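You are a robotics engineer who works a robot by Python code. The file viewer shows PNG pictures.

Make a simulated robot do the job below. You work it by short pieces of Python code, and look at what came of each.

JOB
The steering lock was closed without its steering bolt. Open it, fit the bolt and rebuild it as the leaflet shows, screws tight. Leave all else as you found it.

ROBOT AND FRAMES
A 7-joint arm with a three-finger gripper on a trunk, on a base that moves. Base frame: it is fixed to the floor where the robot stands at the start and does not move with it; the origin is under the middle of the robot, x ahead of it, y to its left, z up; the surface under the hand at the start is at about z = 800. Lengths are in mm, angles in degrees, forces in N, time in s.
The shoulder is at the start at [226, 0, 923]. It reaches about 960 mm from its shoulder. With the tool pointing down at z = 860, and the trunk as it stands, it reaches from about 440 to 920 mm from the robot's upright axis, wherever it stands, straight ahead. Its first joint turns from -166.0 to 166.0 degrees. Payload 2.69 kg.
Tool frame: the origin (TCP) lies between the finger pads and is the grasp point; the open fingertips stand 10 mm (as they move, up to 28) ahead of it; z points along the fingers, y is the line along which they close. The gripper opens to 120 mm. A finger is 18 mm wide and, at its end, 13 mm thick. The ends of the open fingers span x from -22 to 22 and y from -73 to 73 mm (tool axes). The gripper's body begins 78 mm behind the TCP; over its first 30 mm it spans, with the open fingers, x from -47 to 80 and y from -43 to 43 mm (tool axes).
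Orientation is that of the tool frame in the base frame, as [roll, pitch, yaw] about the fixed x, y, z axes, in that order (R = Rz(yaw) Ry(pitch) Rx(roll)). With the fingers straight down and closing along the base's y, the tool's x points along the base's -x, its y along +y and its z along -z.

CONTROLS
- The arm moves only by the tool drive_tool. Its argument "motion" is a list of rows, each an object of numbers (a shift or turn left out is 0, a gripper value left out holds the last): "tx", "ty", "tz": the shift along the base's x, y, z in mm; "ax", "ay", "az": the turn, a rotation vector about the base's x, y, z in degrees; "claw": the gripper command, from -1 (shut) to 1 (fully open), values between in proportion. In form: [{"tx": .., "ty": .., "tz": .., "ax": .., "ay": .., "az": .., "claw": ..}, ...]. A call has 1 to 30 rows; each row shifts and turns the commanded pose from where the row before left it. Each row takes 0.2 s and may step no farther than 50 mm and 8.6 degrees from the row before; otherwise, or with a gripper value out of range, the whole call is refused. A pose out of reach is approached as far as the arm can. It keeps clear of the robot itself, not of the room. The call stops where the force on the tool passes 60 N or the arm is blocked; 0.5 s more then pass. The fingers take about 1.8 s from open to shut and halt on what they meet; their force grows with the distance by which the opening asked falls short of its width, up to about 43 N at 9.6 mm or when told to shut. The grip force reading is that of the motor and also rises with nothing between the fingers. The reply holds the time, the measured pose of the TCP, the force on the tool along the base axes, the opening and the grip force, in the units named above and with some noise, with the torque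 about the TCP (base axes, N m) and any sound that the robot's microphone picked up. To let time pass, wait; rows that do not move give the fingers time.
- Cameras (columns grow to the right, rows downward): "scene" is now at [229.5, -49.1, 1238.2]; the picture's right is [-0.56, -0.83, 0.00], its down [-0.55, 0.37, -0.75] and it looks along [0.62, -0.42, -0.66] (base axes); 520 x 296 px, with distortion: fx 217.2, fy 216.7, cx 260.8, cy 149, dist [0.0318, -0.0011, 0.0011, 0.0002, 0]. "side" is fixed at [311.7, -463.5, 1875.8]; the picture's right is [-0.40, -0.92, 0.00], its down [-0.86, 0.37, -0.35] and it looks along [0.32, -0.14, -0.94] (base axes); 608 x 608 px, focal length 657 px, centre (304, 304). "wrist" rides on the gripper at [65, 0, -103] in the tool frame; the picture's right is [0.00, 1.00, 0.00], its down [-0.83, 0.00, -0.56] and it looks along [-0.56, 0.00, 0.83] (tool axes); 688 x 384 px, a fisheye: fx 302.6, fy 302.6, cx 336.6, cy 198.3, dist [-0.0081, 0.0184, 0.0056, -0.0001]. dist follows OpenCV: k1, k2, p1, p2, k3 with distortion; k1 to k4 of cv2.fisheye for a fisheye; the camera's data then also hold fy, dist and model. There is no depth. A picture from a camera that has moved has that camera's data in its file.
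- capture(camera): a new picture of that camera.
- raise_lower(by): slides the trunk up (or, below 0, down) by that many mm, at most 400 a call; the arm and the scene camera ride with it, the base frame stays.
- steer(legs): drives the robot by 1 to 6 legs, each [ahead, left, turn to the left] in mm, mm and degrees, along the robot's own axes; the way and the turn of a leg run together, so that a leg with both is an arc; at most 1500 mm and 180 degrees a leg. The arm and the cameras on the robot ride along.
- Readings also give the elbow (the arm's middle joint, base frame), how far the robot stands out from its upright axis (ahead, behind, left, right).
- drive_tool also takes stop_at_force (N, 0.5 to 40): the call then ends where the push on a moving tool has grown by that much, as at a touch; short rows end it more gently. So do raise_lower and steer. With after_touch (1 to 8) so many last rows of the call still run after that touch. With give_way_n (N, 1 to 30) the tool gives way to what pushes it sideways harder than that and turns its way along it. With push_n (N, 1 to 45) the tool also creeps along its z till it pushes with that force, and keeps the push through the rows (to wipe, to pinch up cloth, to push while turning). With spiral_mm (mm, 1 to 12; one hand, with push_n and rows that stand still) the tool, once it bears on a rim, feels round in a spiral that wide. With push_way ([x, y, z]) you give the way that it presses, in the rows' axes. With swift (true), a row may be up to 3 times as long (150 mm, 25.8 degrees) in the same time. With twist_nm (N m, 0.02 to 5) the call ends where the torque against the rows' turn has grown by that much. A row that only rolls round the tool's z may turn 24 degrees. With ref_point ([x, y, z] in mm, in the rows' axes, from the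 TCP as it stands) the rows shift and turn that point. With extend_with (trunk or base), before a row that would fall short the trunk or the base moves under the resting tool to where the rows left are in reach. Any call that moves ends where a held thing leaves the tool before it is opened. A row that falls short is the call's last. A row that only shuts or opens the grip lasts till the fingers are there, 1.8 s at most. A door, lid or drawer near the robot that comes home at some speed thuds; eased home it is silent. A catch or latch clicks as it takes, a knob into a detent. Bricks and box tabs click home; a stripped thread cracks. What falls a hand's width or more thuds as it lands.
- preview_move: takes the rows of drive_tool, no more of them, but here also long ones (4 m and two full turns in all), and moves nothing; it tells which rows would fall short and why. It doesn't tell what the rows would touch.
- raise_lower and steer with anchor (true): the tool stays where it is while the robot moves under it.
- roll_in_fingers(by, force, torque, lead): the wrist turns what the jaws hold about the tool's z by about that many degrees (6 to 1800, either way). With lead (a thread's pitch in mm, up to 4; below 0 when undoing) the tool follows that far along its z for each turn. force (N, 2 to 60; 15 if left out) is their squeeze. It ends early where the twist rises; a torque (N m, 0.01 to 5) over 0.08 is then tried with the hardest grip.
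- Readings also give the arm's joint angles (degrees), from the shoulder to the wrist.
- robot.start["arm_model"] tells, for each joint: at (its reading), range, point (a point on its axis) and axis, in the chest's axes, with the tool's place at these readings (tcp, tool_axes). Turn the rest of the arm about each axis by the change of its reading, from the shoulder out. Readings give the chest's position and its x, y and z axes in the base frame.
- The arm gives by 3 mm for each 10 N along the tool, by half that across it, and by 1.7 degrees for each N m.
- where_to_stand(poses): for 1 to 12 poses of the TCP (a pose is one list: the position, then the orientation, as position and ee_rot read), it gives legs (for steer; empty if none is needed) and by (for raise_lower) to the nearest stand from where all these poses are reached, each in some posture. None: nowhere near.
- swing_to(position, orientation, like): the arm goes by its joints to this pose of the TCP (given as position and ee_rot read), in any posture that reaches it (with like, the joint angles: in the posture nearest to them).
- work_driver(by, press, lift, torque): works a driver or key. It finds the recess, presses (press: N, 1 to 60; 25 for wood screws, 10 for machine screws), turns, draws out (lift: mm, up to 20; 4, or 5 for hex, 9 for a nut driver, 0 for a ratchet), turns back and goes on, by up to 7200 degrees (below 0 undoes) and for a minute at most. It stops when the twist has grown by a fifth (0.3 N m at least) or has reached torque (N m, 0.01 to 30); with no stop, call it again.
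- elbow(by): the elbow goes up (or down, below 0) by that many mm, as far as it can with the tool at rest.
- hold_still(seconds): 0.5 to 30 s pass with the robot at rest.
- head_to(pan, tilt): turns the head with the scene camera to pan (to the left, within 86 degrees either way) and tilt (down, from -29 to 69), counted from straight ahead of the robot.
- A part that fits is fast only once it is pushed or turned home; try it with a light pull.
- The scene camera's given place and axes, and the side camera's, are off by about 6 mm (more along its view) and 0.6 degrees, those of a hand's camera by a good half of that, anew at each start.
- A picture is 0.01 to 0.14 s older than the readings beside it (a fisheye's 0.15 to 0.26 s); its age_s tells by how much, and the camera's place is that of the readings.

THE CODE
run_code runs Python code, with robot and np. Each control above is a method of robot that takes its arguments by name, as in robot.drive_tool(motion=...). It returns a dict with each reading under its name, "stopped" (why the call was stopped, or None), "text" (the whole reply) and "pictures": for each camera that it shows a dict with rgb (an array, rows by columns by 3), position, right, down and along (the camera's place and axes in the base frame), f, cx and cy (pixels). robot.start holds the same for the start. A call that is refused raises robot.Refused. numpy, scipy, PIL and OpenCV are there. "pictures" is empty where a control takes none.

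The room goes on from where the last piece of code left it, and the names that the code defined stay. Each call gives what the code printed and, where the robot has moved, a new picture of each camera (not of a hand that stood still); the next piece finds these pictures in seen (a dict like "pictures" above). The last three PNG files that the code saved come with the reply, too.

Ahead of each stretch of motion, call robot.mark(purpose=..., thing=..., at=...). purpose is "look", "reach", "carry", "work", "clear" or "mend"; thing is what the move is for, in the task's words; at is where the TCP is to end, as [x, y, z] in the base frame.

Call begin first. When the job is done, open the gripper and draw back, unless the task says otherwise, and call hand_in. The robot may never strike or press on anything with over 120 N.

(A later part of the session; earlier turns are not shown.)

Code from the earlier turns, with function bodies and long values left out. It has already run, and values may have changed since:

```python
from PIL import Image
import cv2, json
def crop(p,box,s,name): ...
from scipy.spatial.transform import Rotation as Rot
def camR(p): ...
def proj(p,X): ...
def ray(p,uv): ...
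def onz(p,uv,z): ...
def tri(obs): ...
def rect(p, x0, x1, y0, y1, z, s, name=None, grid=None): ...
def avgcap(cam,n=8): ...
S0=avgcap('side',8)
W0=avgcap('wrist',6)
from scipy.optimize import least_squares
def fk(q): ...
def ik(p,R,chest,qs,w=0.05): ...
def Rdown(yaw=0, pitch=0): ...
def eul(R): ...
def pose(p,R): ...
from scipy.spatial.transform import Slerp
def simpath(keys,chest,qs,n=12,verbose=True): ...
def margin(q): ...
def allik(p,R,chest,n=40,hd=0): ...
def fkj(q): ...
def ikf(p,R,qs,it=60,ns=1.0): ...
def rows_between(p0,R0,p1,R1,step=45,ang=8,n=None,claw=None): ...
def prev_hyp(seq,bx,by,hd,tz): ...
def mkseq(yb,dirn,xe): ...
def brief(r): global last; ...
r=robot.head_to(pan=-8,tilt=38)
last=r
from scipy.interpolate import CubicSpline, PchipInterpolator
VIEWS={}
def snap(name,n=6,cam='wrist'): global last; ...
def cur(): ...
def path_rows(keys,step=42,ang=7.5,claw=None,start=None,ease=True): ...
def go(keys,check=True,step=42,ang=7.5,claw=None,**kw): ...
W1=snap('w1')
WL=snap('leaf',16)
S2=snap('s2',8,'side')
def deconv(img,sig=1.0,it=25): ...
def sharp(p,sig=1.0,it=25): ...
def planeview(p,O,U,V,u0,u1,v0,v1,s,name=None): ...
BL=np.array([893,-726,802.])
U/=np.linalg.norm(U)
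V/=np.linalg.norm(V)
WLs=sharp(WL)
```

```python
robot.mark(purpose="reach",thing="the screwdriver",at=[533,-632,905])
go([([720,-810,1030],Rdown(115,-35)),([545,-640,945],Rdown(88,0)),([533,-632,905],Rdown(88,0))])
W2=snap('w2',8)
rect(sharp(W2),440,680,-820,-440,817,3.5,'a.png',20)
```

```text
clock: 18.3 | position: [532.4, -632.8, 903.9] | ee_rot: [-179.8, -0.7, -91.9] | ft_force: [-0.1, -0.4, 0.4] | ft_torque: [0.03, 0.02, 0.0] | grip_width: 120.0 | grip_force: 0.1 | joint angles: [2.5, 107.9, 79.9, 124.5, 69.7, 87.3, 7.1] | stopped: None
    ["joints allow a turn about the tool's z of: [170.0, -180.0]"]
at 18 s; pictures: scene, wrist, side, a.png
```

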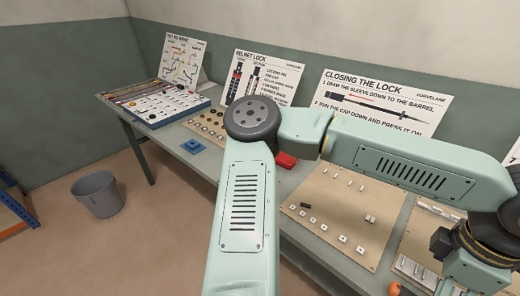

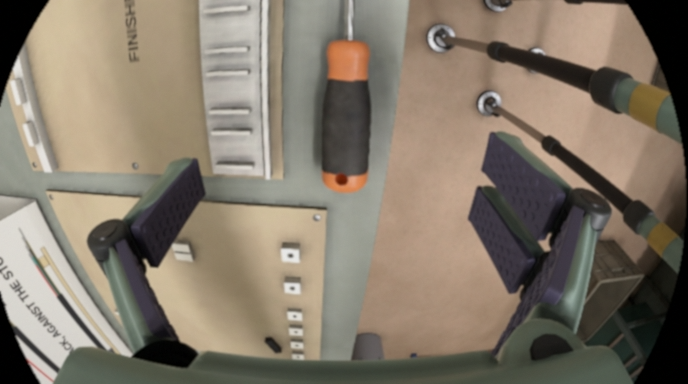

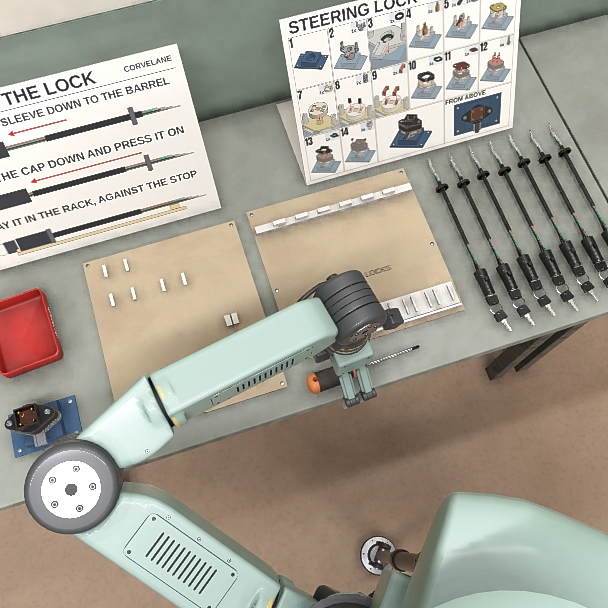

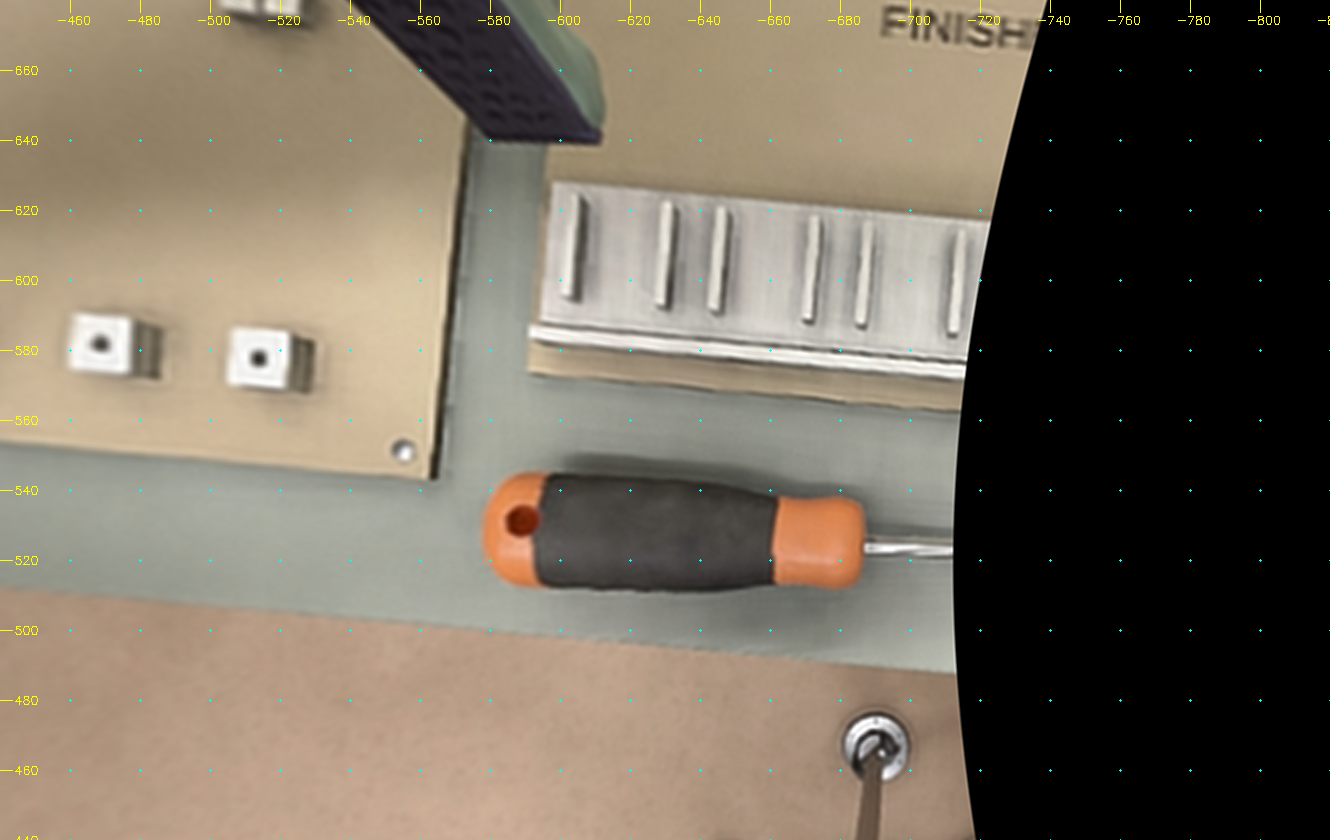

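```python
print(robot.capture(camera='wrist').keys())
def blob(p,uv,r=3,dark=True):
    g=p['rgbf'].mean(2); s=6
    u,v=uv
    for _ in range(3):
        xs=np.arange(-r,r+.01,1/s); X,Y=np.meshgrid(xs,xs)
        w=cv2.remap(g.astype(np.float32),(X+u).astype(np.float32),(Y+v).astype(np.float32),cv2.INTER_CUBIC)
        m=np.hypot(X,Y)<=r
        if dark: w=-w
        th=(w[m].max()+np.percentile(w[m],25))/2
        ww=np.maximum(w-th,0)*m
        u+=(ww*X).sum()/ww.sum(); v+=(ww*Y).sum()/ww.sum()
    return np.array([u,v])
VIEWS['w0']=W0; VIEWS['s0']=S0
OBS={}
def add(view,name,uv,r=3,dark=True,raw=False):
    OBS[(view,name)]=np.array(uv,float) if raw else blob(VIEWS[view],uv,r,dark)
for n,uv in dict(h1=(264,168),h2=(232,165),h5=(134,160),h6=(105,159)).items(): add('w0',n,uv,3)
for n,uv in dict(h1=(391,157),h2=(376,140),h3=(360,121),h4=(341,101),h5=(311,69),h6=(285,42)).items(): add('w1',n,uv,2.5)
for n,uv in dict(h6=(290,254),h5=(292,287),h4=(294,316),h3=(296,332),h2=(297,345)).items(): add('w2',n,uv,2.5)
for n,uv in dict(h1=(138.5,413.5),h2=(159,407),h3=(179,400.5),h4=(199,394.5),h5=(230,384.5),h6=(256.5,376)).items(): add('s0',n,uv,2.2)
for n,uv in dict(f1=(367.5,175),f2=(451,183.5),f3=(360,217.5)).items(): add('w0',n,uv,4,False)
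for n,uv in dict(f1=(76,432.5),f2=(19,450),f3=(69.5,401)).items(): add('s2',n,uv,3,False)
add('w2','b2',(317,217.5),4,True)
def sheet(items,r=14,s=6,name='a.png',cols=8):
    tiles=[]
    for (v,n),uv in items:
        p=VIEWS[v]; xs=np.arange(-r,r,1/s); X,Y=np.meshgrid(xs,xs)
        t=cv2.remap(p['rgb'],(X+uv[0]).astype(np.float32),(Y+uv[1]).astype(np.float32),cv2.INTER_CUBIC)
        cv2.drawMarker(t,(r*s,r*s),(255,0,0),0,9,1); cv2.putText(t,v+':'+n,(2,12),0,0.45,(0,0,255),1); tiles.append(t)
    while len(tiles)%cols: tiles.append(tiles[0]*0)
    Image.fromarray(np.vstack([np.hstack(tiles[i:i+cols]) for i in range(0,len(tiles),cols)])).save(name)
sheet(OBS.items())
crop(sharp(W1),(380,185,480,285),9,'b.png')
```

```text
dict_keys(['stopped', 'text', 'taken', 'pictures'])
at 18 s; pictures: a.png, b.png
```

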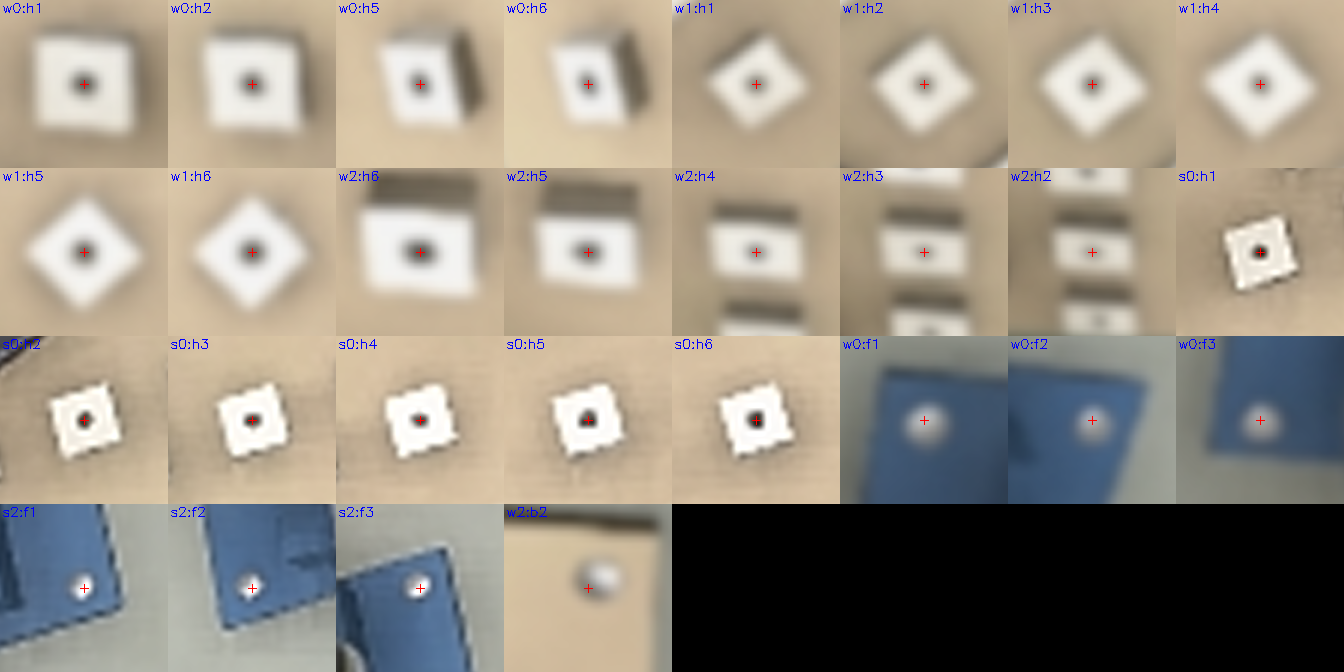

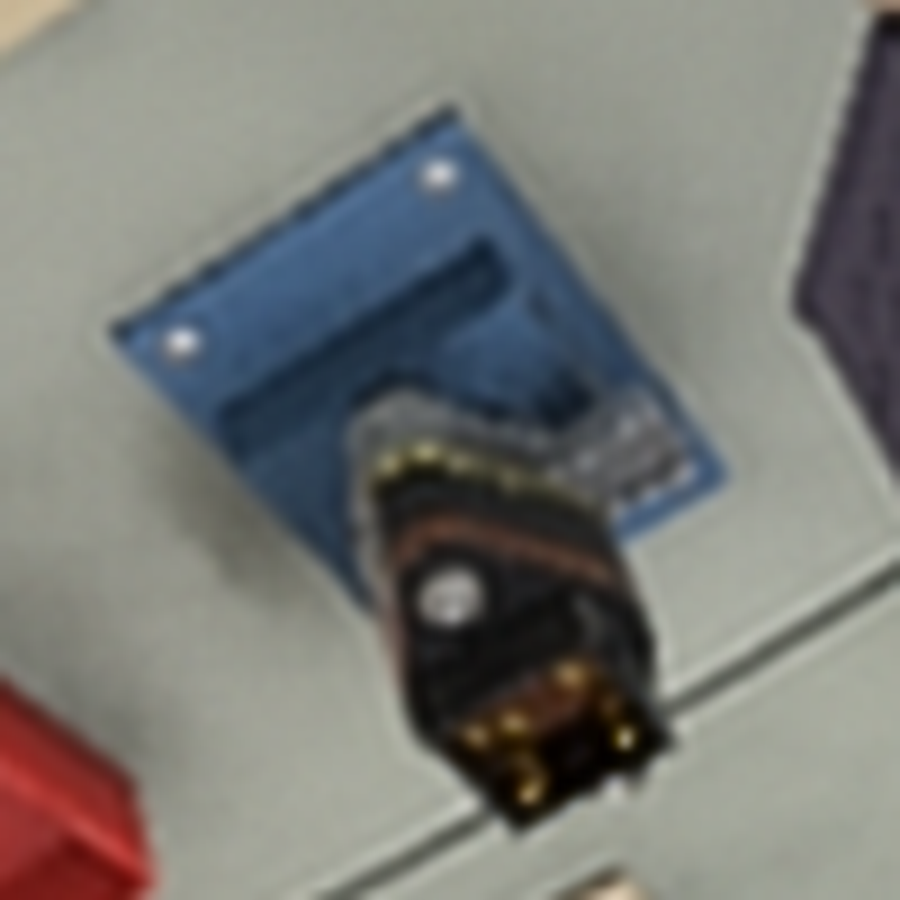

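```python
del OBS[('w2','b2')]
add('w1','f1',(428.2,203.9),3,False); add('w1','f3',(399.6,222.5),3,False)
add('w0','sR',(387.5,243.3),4.5,False); add('w0','sL',(449,246),4.5,False); add('w1','sR',(429.5,251),4.5,False)
add('s2','sR',(46.7,411.3),3.5,False); add('s2','sL',(8.5,423),3.5,False)
def corr(p,d):
    # d: camera-frame shift (mm) and rotation vector (deg)
    q=dict(p); Rc=camR(p); 
    u,_,vt=np.linalg.svd(Rc); Rc=u@vt
    q['position']=np.array(p['position'],float)+Rc.T@d[:3]
    Rn=(Rc.T@cv2.Rodrigues(np.radians(np.array(d[3:6],float)))[0]).T
    q['right'],q['down'],q['along']=Rn
    return q
CAL={'w':np.zeros(6),'s':np.zeros(6),'c':np.zeros(6)}; PTS={}; VD={}
def kind(v): 
    p=VIEWS[v]; return 'w' if p.get('model')=='fisheye' else ('c' if p.get('model')=='radial' else 's')
def ba(extra=None,sig=0.3,verbose=True,loose=('w0',)):
    names=sorted({n for v,n in OBS if sum(1 for vv,nn in OBS if nn==n)>=2})
    vs=sorted({v for v,n in OBS if kind(v)=='w'})
    for n in names:
        if n not in PTS: PTS[n]=tri([(corr(VIEWS[v],CAL[kind(v)]),uv) for (v,nn),uv in OBS.items() if nn==n])[0]
    x0=np.r_[CAL['w'],CAL['s'],np.concatenate([VD.get(v,np.zeros(6)) for v in vs]),np.concatenate([PTS[n] for n in names])]
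    byv={}
    for (v,n),uv in OBS.items():
        if n in names: byv.setdefault(v,[]).append((names.index(n),uv))
    def f(x,show=False):
        cw,cs=x[:6],x[6:12]; vd=x[12:12+6*len(vs)].reshape(-1,6); P=x[12+6*len(vs):].reshape(-1,3)
        res=[cw/[2,2,3.5,.3,.3,.3],cs/[4,4,8,.5,.5,.5]]
        for i,v in enumerate(vs): res.append(vd[i]/([1,1,1,.1,.1,.1] if v in loose else [.2,.2,.2,.05,.05,.05]))
        for v,l in byv.items():
            p=corr(VIEWS[v],cw+vd[vs.index(v)]) if v in vs else corr(VIEWS[v],cs)
            e=proj(p,P[[i for i,_ in l]])-np.array([uv for _,uv in l]); res.append(e.ravel()/sig)
            if show: print(v,'rms',round(float(np.sqrt((e**2).mean())),2),{names[i]:np.round(ee,1).tolist() for (i,_),ee in zip(l,e) if np.abs(ee).max()>0.6})
        if extra: res.append(np.array(extra(dict(zip(names,P)),cw)))
        return np.concatenate(res)
    r=least_squares(f,x0,loss='soft_l1'); x=r.x
    CAL['w'],CAL['s']=x[:6],x[6:12]
    for i,v in enumerate(vs): VD[v]=x[12+6*i:18+6*i]
    for n,X in zip(names,x[12+6*len(vs):].reshape(-1,3)): PTS[n]=X
    sd=np.sqrt(np.diag(np.linalg.inv(r.jac.T@r.jac)))
    if verbose:
        f(x,True); print('wrist',CAL['w'],'sd',sd[:6]); print('side',CAL['s'])
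        for i,n in enumerate(names): print(n,PTS[n],'sd',sd[12+6*len(vs)+3*i:][:3])
def cv_(v,sh=False):
    p=corr(VIEWS[v],CAL[kind(v)]+VD.get(v,0)); return sharp(p) if sh else p
def ex(P,cw): return [(P['h1'][2]-P[k][2])/.1 for k in ('h2','h3','h4')]+[(P['h5'][2]-P['h6'][2])/.1,(P['sL'][2]-P['sR'][2])/.2,(P['f1'][2]-P['f2'][2])/.1,(P['f1'][2]-P['f3'][2])/.1]
ba(ex); print(VD)
rect(cv_('w2',True),440,680,-820,-440,816,3.5,'a.png',20)
rect(cv_('s2'),480,760,-400,0,800,3.2,'b.png',20)
rect(cv_('w0',True),480,760,-400,0,800,3.2,'c.png',20)
```

```text
w0 rms 0.36 {'sR': [0.2, 1.4]}
w1 rms 0.09 {}
w2 rms 0.05 {}
s0 rms 0.08 {}
s2 rms 0.42 {'sR': [1.2, 0.2]}
wrist [-0.37  0.45  3.09  0.24 -0.23 -0.09] sd [1.53 1.83 3.33 0.21 0.21 0.19]
side [  8.67  -0.18 -12.01  -0.31   0.42  -0.18]
f1 [ 609.85 -205.88  803.  ] sd [1.66 1.71 4.03]
f2 [ 618.47 -113.22  803.  ] sd [1.92 2.07 4.03]
f3 [ 664.46 -210.8   803.  ] sd [1.62 1.67 4.03]
h1 [ 598.24 -309.7   809.64] sd [1.37 1.48 3.76]
h2 [ 594.98 -343.9   809.65] sd [1.31 1.43 3.76]
h3 [ 591.81 -378.19  809.64] sd [1.27 1.37 3.76]
h4 [ 588.56 -412.45  809.64] sd [1.22 1.29 3.76]
h5 [ 583.62 -465.67  812.4 ] sd [1.14 1.27 3.62]
h6 [ 579.46 -510.94  812.39] sd [1.12 1.21 3.62]
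sL [ 644.32 -132.81  875.4 ] sd [1.96 1.93 3.97]
sR [ 638.58 -192.11  875.35] sd [1.69 1.66 3.97]
{'w0': array([ 0.19, -0.11,  0.89,  0.02, -0.02,  0.05]), 'w1': array([-0.  , -0.02, -0.01,  0.01, -0.  , -0.01]), 'w2': array([-0.01,  0.03, -0.01, -0.01, -0.  , -0.  ])}
at 18 s; pictures: a.png, b.png, c.png
```

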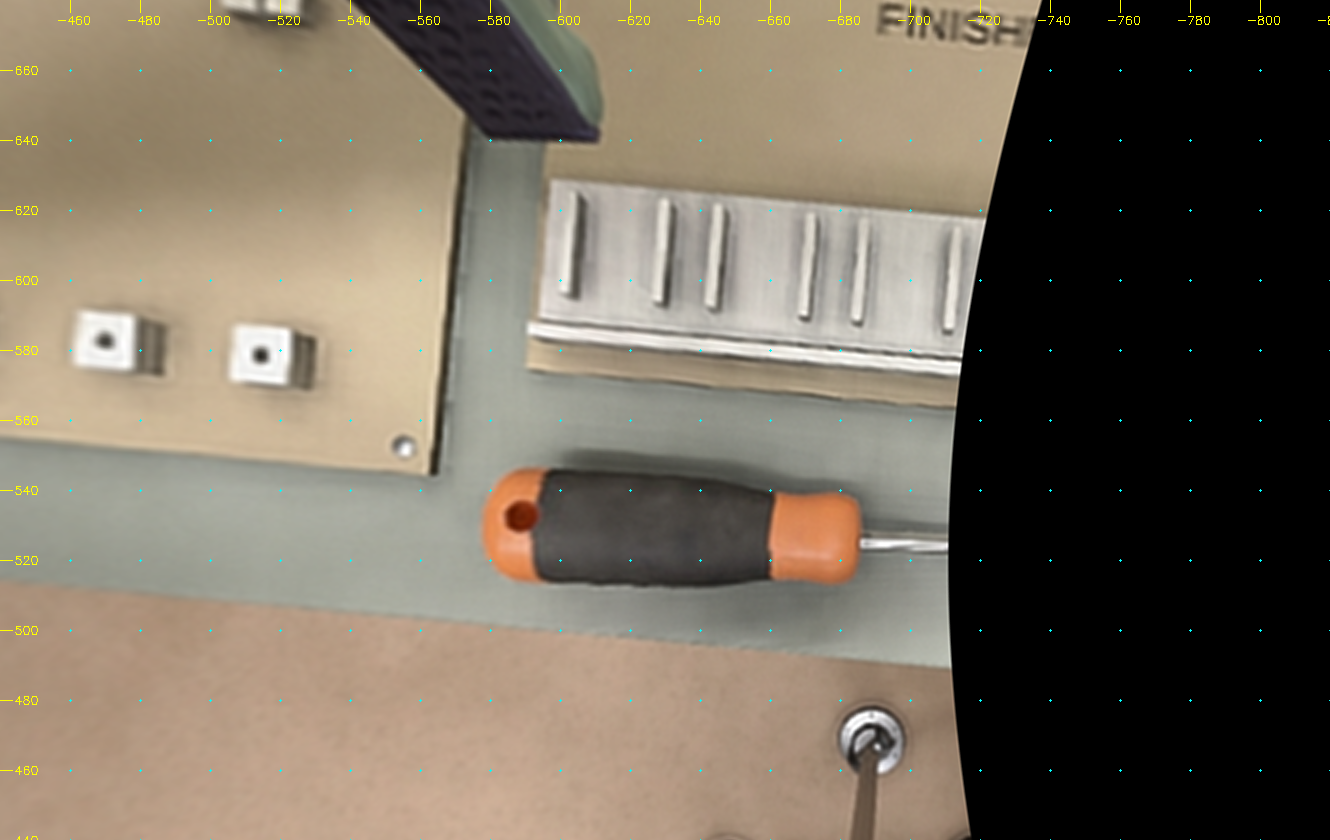

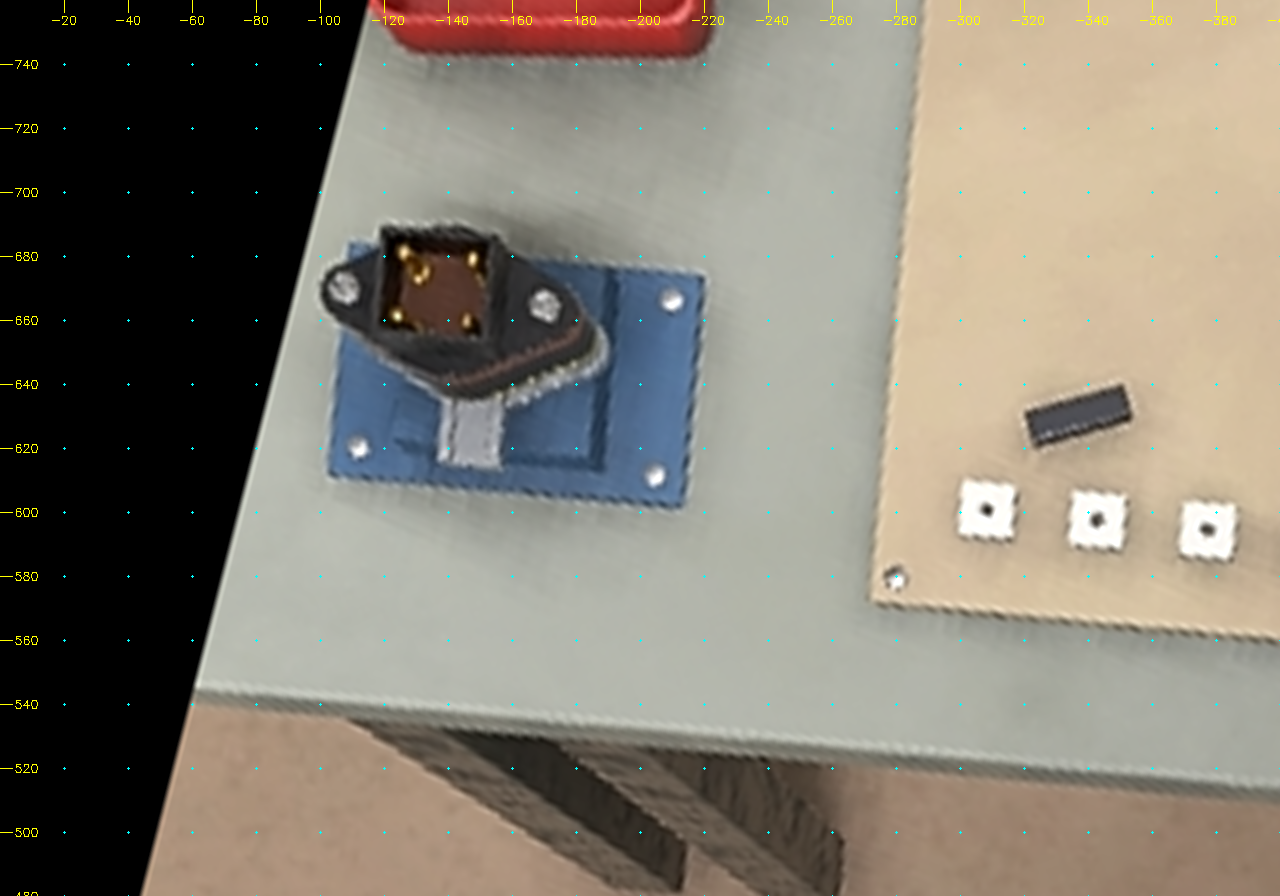

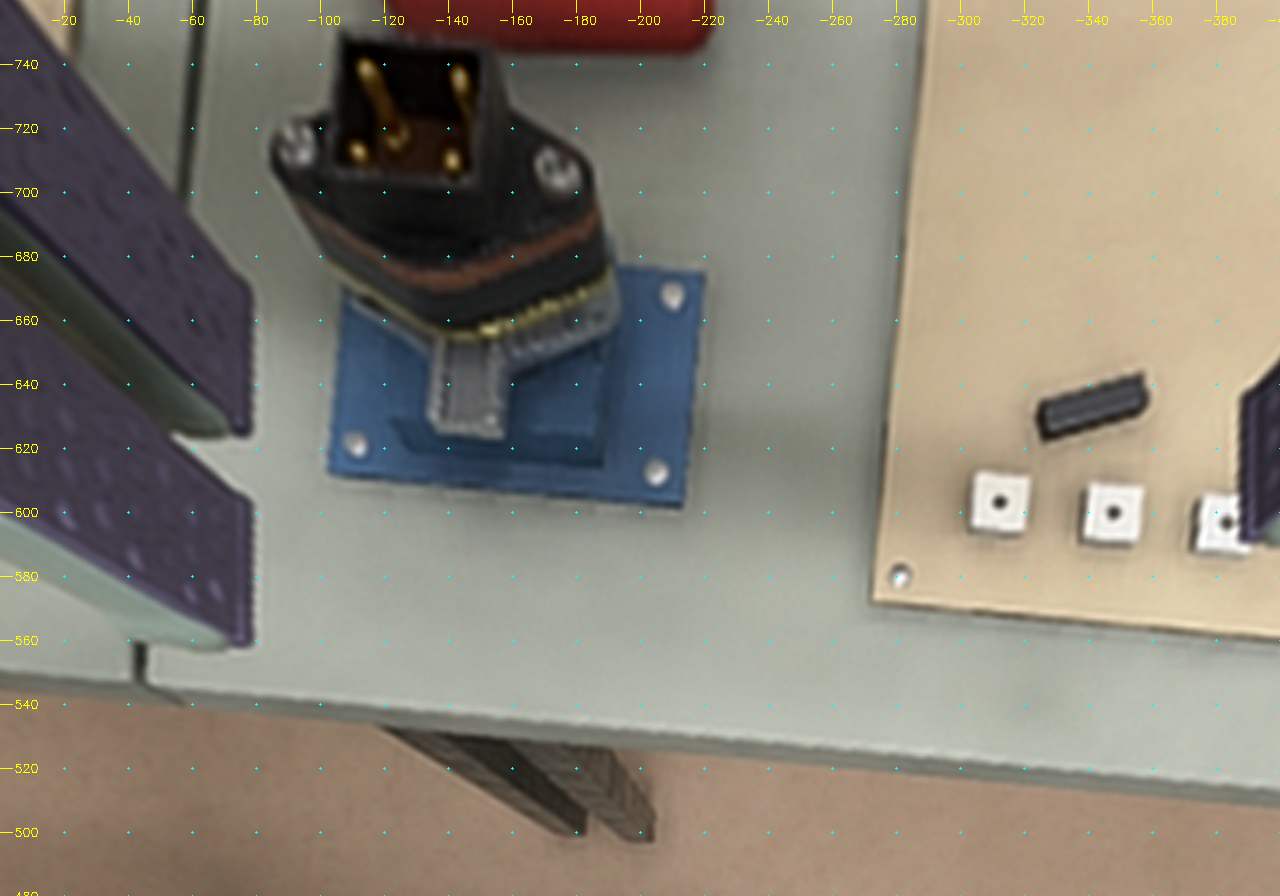

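```python
def RR_(e): return Rot.from_euler('xyz',e,degrees=True).as_matrix()
pairs=[('w0',[522.9,-236.1,972.2],[-179.9,0,-180]),('w1',[565.7,-438.2,1073.4],[-179.9,0,-136.7]),('leaf',[880.6,-986.6,1040.2],[179.7,-77.7,-26.9]),('w2',[532.4,-632.8,903.9],[-179.8,-0.7,-91.9])]
for v,p,e in pairs:
    R=RR_(e); P=VIEWS[v]; print(v,R.T@(P['position']-p), Rot.from_matrix(R.T@camR(P).T).as_euler('xyz',degrees=True))
Xp=np.mean([RR_(e).T@(VIEWS[v]['position']-p) for v,p,e in pairs],0)
XR=Rot.from_matrix([RR_(e).T@camR(VIEWS[v]).T for v,p,e in pairs]).mean().as_matrix()
def toolpose(v):
    P=VIEWS[v] if isinstance(v,str) else v
    R=Rot.from_matrix(camR(P).T@XR.T).as_matrix(); return P['position']-R@Xp,R
def toolcam(v=None,cw=None,sh=False):
    q=dict(VIEWS[v or 'w2']); q['position']=Xp.copy(); q['right'],q['down'],q['along']=XR.T
    q=corr(q,CAL['w'] if cw is None else cw); return sharp(q) if sh else q
def overlay(p,box,s,polys,name,col=(0,255,0),pts=False):
    x0,y0,x1,y1=box; X,Y=np.meshgrid(np.arange(x0,x1,1/s),np.arange(y0,y1,1/s))
    im=cv2.remap(p['rgb'],X.astype(np.float32),Y.astype(np.float32),cv2.INTER_LANCZOS4)
    for pl in polys:
        uv=(proj(p,np.array(pl,float))-[x0,y0])*s
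        if pts or len(uv)==1:
            for a in uv: cv2.drawMarker(im,(int(round(a[0])),int(round(a[1]))),col,0,9,1)
        else: cv2.polylines(im,[np.round(uv*16).astype(np.int32)],False,col,1,cv2.LINE_AA,4)
    if name: Image.fromarray(im).save(name)
    return im
tc=toolcam('w1',sh=True)
def pad(xa,xb,y,zt,L=40): return [[xa,y,zt-L],[xa,y,zt-L/2],[xa,y,zt],[xb,y,zt],[xb,y,zt-L/2],[xb,y,zt-L]]
pl=[pad(-9,9,-60,10),pad(4,22,60,10),pad(-22,-4,60,10)]
a=overlay(tc,(110,130,230,300),6,pl,None); b=overlay(tc,(455,120,585,290),6,pl,None)
Image.fromarray(np.hstack([a,b])).save('a.png')
```

```text
w0 [  64.4    -0.08 -103.2 ] [-33.78   0.09  89.76]
w1 [  65.41   -1.06 -102.3 ] [-33.83   0.11  89.75]
leaf [  64.55   -1.51 -102.48] [-33.7    0.09  89.73]
w2 [  65.99   -0.91 -103.4 ] [-33.88   0.05  89.77]
at 18 s; pictures: a.png
```

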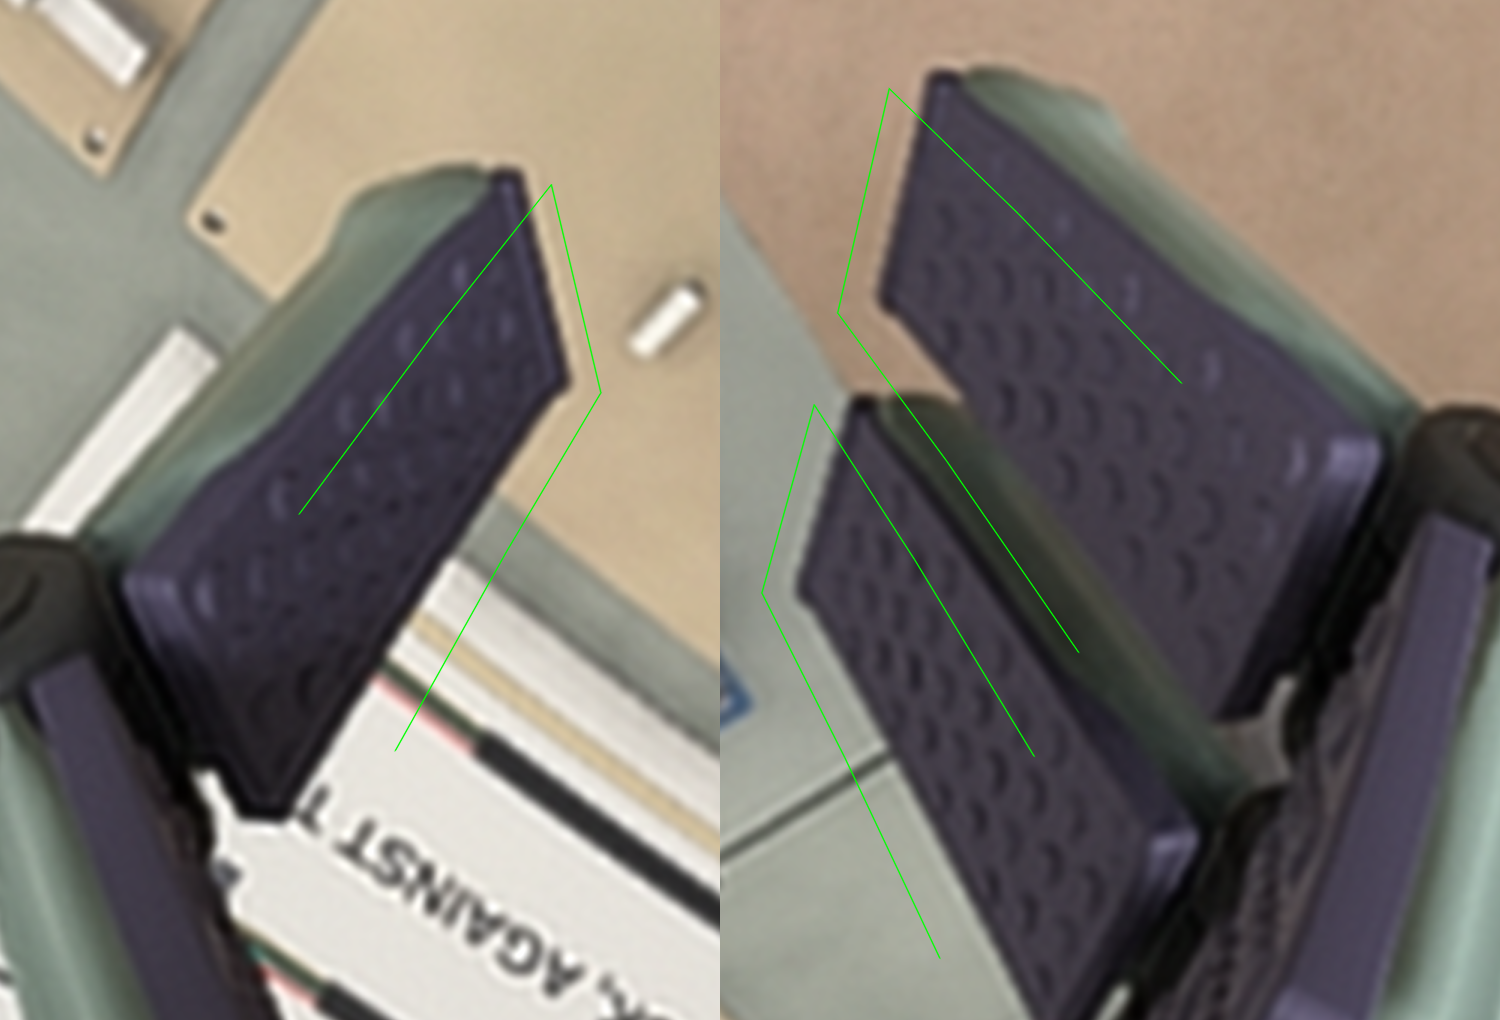

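```python
A=np.vstack([np.hstack([RR_(e),-np.eye(3)]) for v,p,e in pairs]); b=np.concatenate([VIEWS[v]['position']-p for v,p,e in pairs])
x=np.linalg.lstsq(A,b,rcond=None)[0]; print(x,(A@x-b).reshape(-1,3))
def cl(w): return float(np.clip(w/60-1,-1,1))
def grip(w,n=1): return brief(robot.drive_tool(motion=[dict(claw=cl(w))]*n))
DRV0=dict(p=np.array([528.2,-628,830]),R=Rdown(87.5))
robot.mark(purpose="reach",thing="the screwdriver",at=[528,-628,830])
go([([528.2,-628,848],Rdown(87.5))],step=10,claw=cl(50))
go([(DRV0['p'],DRV0['R'])],step=10,stop_at_force=6)
W3=snap('w3',6); print(toolpose('w3')[0])
```

```text
[  65.94   -0.25 -104.18   -1.23   -0.09    1.34] [[-0.31 -0.08 -0.36]
 [ 0.29  0.32  0.54]
 [-0.55 -0.4   0.38]
 [ 0.58  0.16 -0.56]]
clock: 19.9 | position: [528.8, -625.1, 847.8] | ee_rot: [180.0, 0.5, -92.7] | ft_force: [0.2, 0.1, -0.4] | ft_torque: [0.0, 0.02, -0.02] | grip_width: 49.6 | grip_force: 0.1 | joint angles: [2.8, 105.0, 87.2, 127.7, 76.4, 83.5, 5.9] | stopped: None
    ["joints allow a turn about the tool's z of: [170.0, -180.0]"]
clock: 21.0 | position: [527.2, -629.9, 829.4] | ee_rot: [-179.8, 0.1, -92.7] | ft_force: [-0.4, -0.4, -0.2] | ft_torque: [-0.04, 0.01, 0.01] | grip_width: 49.6 | grip_force: 0.1 | joint angles: [3.4, 103.9, 89.6, 128.4, 78.9, 81.8, 4.8] | stopped: None
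    ["joints allow a turn about the tool's z of: [170.0, -180.0]"]
[ 524.71 -628.98  830.4 ]
at 21 s; pictures: scene, wrist, side
```

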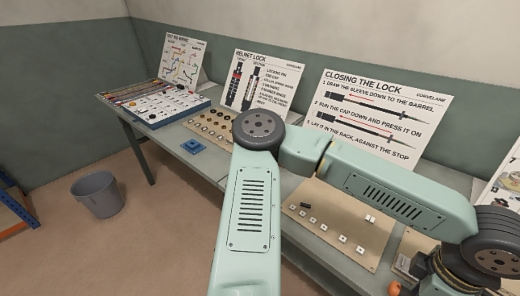

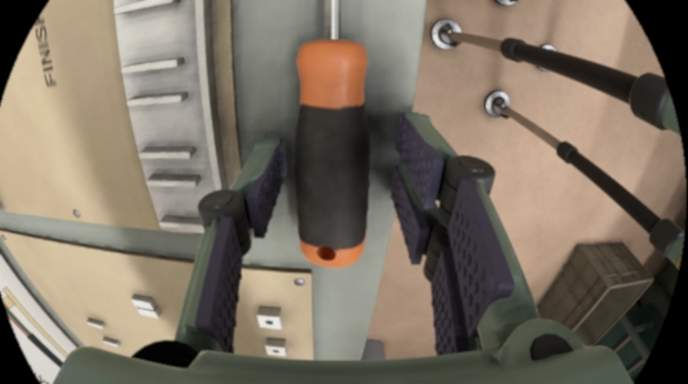

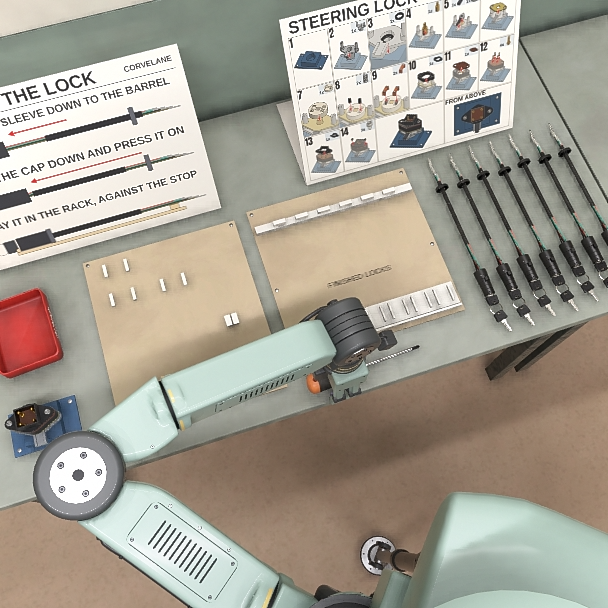

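```python
for i in range(4):
    c=robot.capture(camera='wrist'); p=c['pictures']['wrist']; tp,tR=toolpose(p); print(tp,np.round(eul(tR),2),c['text'],c['taken'])
r=brief(robot.hold_still(seconds=0.5)); print(r['text'])
for i in range(2):
    c=robot.capture(camera='wrist'); p=c['pictures']['wrist']; tp,tR=toolpose(p); print(tp,np.round(eul(tR),2))
def fkw(r):
    Rc=np.array(r['chest axes']).T; p,R,_,_=fkj(np.array(r['joint angles'])); return Rc@p+np.array(r['chest position']),Rc@R
print(fkw(r)[0],eul(fkw(r)[1]))
```

```text
[ 524.71 -628.98  830.4 ] [-179.88    0.04  -92.63] taken 
[ 524.71 -628.98  830.4 ] [-179.88    0.04  -92.63] taken 
[ 524.71 -628.98  830.4 ] [-179.88    0.04  -92.63] taken 
[ 524.71 -628.98  830.4 ] [-179.88    0.04  -92.63] taken 
clock: 21.5 | position: [527.3, -629.9, 829.8] | ee_rot: [-179.7, 0.0, -92.7] | ft_force: [-0.1, 0.0, -0.6] | ft_torque: [-0.02, 0.03, 0.03] | grip_width: 49.6 | grip_force: 0.1 | joint angles: [3.4, 103.9, 89.5, 128.4, 78.9, 81.8, 4.9] | stopped: None
    ['mean force: [0.06, 0.14, -0.01]']
clock: 21.5
position: [527.3, -629.9, 829.8]
ee_rot: [-179.7, 0.0, -92.7]
ft_force: [-0.1, 0.0, -0.6]
mean force: [0.06, 0.14, -0.01]
ft_torque: [-0.02, 0.03, 0.03]
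grip_width: 49.6
grip_force: 0.1
joint angles: [3.4, 103.9, 89.5, 128.4, 78.9, 81.8, 4.9]
elbow: [478.2, -272.7, 1109.1]
trunk travel left (down, up): [-600.0, 13.0]
robot x, y, heading: [19.5, -628.1, 43.3]
stands out: [648.0, 306.0, 306.0, 417.0]
chest position: [115.4, -539.2, 1024.2]
chest axes: [[0.7275, 0.6861, 0.0], [-0.6861, 0.7275, 0.0], [0.0, 0.0, 1.0]]
head pan, tilt: [-8.1, 37.9]
[ 524.8  -628.96  830.85] [-179.84   -0.    -92.64]
[ 524.8  -628.96  830.85] [-179.84   -0.    -92.64]
[ 528.17 -629.06  831.11] [-179.82386946542655, 0.005558865554629426, -92.652375150525]
at 22 s; pictures: scene, wrist, side
```

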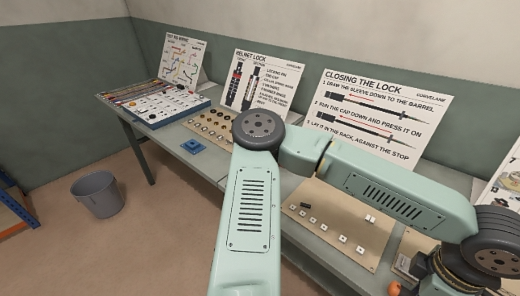

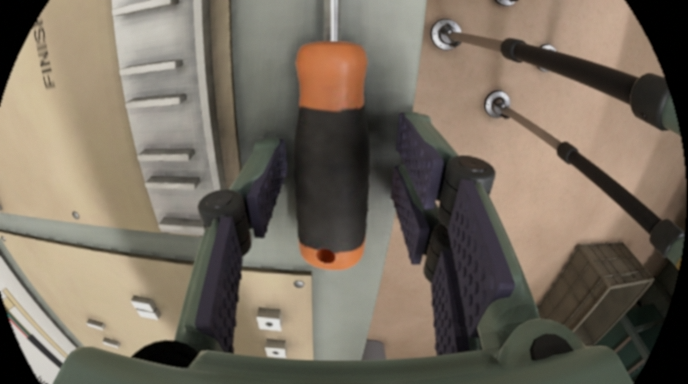

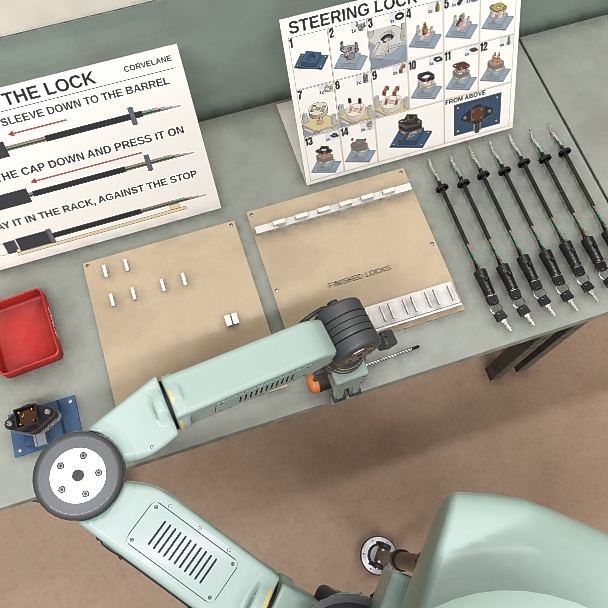

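```python
CMD=[np.array([528.2,-630.1,831.3]),Rdown(87.4,0)]
DATA=[]
def track(rows):
    for r in rows:
        CMD[0]=CMD[0]+[r.get('tx',0),r.get('ty',0),r.get('tz',0)]
        CMD[1]=Rot.from_rotvec(np.radians([r.get('ax',0),r.get('ay',0),r.get('az',0)])).as_matrix()@CMD[1]
def rebase(): CMD[0],CMD[1]=cur()
def drive(rows,**kw):
    r=brief(robot.drive_tool(motion=rows,**kw))
    if r.get('stopped') or any(k in kw for k in ('push_n','give_way_n','spiral_mm')): rebase()
    else: track(rows)
    return r
def go(keys,check=True,step=42,ang=7.5,claw=None,settle=0,**kw):
    rows=path_rows(keys,step,ang,claw,start=(CMD[0],CMD[1]))+[dict(tx=0.)]*settle
    if check:
        pr=rows
        if len(rows)>30:
            pr=[]; p,R=CMD
            for k in keys: pr+=rows_between(p,R,k[0],k[1],n=1); p,R=k
        t=robot.preview_move(motion=pr)['text']
        if not t.startswith('every'): print('PREVIEW',t); raise RuntimeError('not in reach')
    for i in range(0,len(rows),30):
        r=drive(rows[i:i+30],**kw)
        if r.get('stopped'): break
    return r
_snap=snap
def snap(name,n=6,cam='wrist'):
    p=_snap(name,n,cam)
    if cam=='wrist':
        tp,tR=toolpose(p); rp,rR=cur(); p['gw']=last['grip_width']
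        DATA.append((name,CMD[0].copy(),rp,tp,last['joint angles']))
        print(name,'cmd',CMD[0],'read-cmd',rp-CMD[0],'cam-cmd',tp-CMD[0],'rot err',np.degrees(Rot.from_matrix(tR@CMD[1].T).as_rotvec()))
    return p
W3=snap('w3',6)
drive([dict(tx=2.0,claw=cl(36)),dict(claw=cl(22))])
W4=snap('w4',4); DRV0['cmd']=(CMD[0].copy(),CMD[1].copy())
```

```text
w3 cmd [ 528.2 -630.1  831.3] read-cmd [-0.9  0.2 -1.5] cam-cmd [-3.4   1.14 -0.45] rot err [-0.01 -0.16 -0.04]
clock: 22.6 | position: [530.2, -628.9, 829.6] | ee_rot: [-179.8, 0.0, -92.6] | ft_force: [0.6, -0.3, 0.7] | ft_torque: [-0.01, -0.03, 0.04] | grip_width: 33.1 | grip_force: 42.3 | joint angles: [3.5, 103.9, 89.6, 127.9, 78.9, 81.8, 5.2] | stopped: None
    ["joints allow a turn about the tool's z of: [160.0, -180.0]"]
w4 cmd [ 530.2 -630.1  831.3] read-cmd [ 0.   1.2 -1.7] cam-cmd [-1.37  0.8  -1.21] rot err [ 0.02 -0.25 -0.02]
at 23 s; pictures: scene, wrist, side
```

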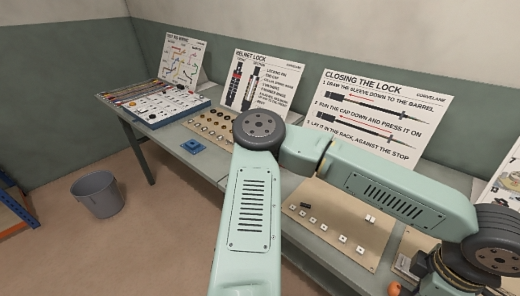

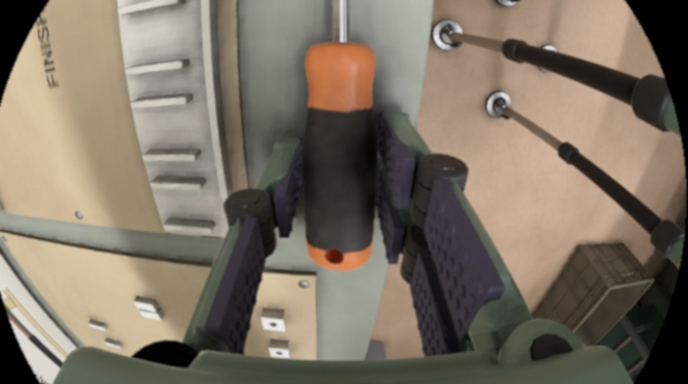

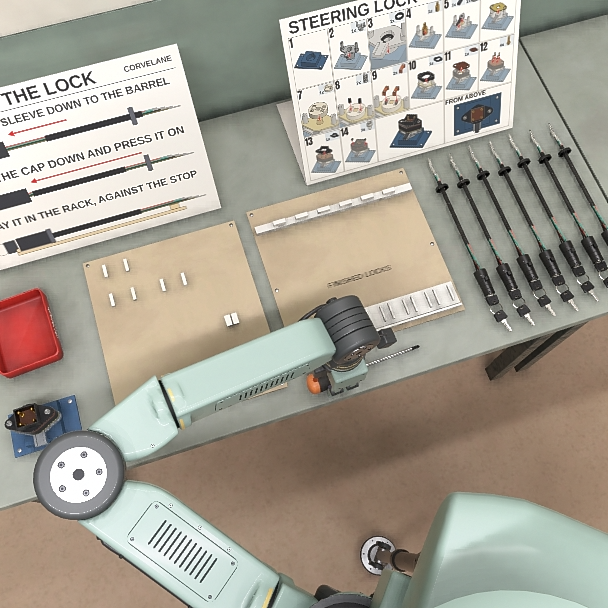

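```python
s=prev_hyp; 
def prev_keys(keys):
    pr=[]; p,R=CMD
    for k in keys: pr+=rows_between(p,R,k[0],k[1],n=1); p,R=np.array(k[0],float),k[1]
    return robot.preview_move(motion=pr)['text'][:200]
for d in (-8,-4,0):
    print(d,prev_keys([([530,-600,940],Rdown(92))]+mkseq(-66,d,515)[2:]))
```

```text
-8 every row is in reach
-4 every row is in reach
0 every row is in reach
at 23 s; pictures: scene, wrist, side
```

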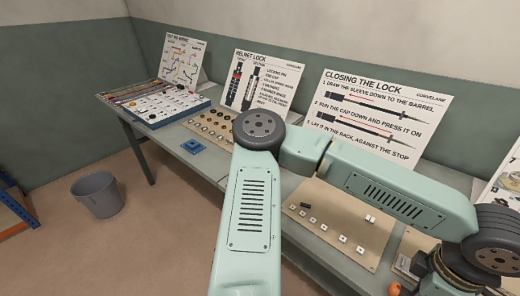

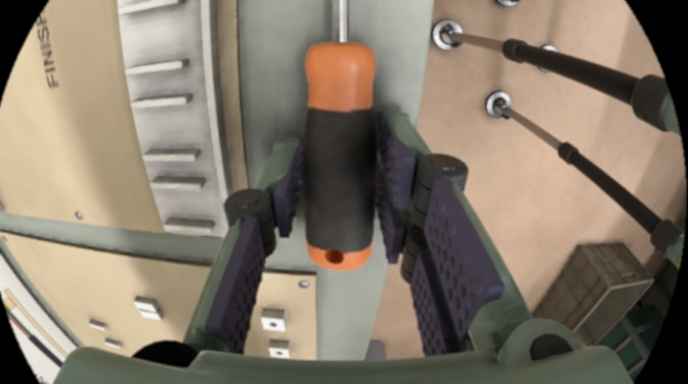

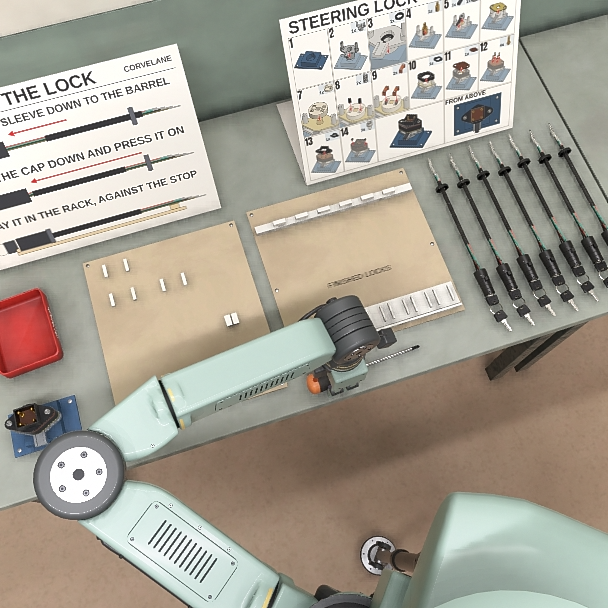

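```python
robot.mark(purpose="carry",thing="the screwdriver, to the table edge for a grip from behind",at=[552,-70,831])
go([([530,-620,880],Rdown(88)),([535,-480,950],Rdown(115)),([548,-200,975],Rdown(165)),([552,-85,965],Rdown(173)),([552,-70,900],Rdown(173))],settle=2)
snap('w5',8)
rect(cv_('w5',True),470,720,-260,20,798,4.5,'a.png',20)
```

```text
clock: 26.5 | position: [551.4, -67.3, 898.1] | ee_rot: [179.7, -0.1, -6.8] | ft_force: [0.6, -0.9, -0.1] | ft_torque: [0.02, 0.01, 0.02] | grip_width: 33.1 | grip_force: 42.4 | joint angles: [-51.1, 101.1, 84.7, 91.1, 78.6, 94.9, 9.1] | stopped: None
    ['mean force: [0.64, -0.05, -1.35]', "joints allow a turn about the tool's z of: [160.0, -190.0]"]
w5 cmd [552. -70. 900.] read-cmd [-0.6  2.7 -1.9] cam-cmd [-1.81  2.25 -2.99] rot err [-0.08 -0.12  0.14]
at 27 s; pictures: scene, wrist, side, a.png
```

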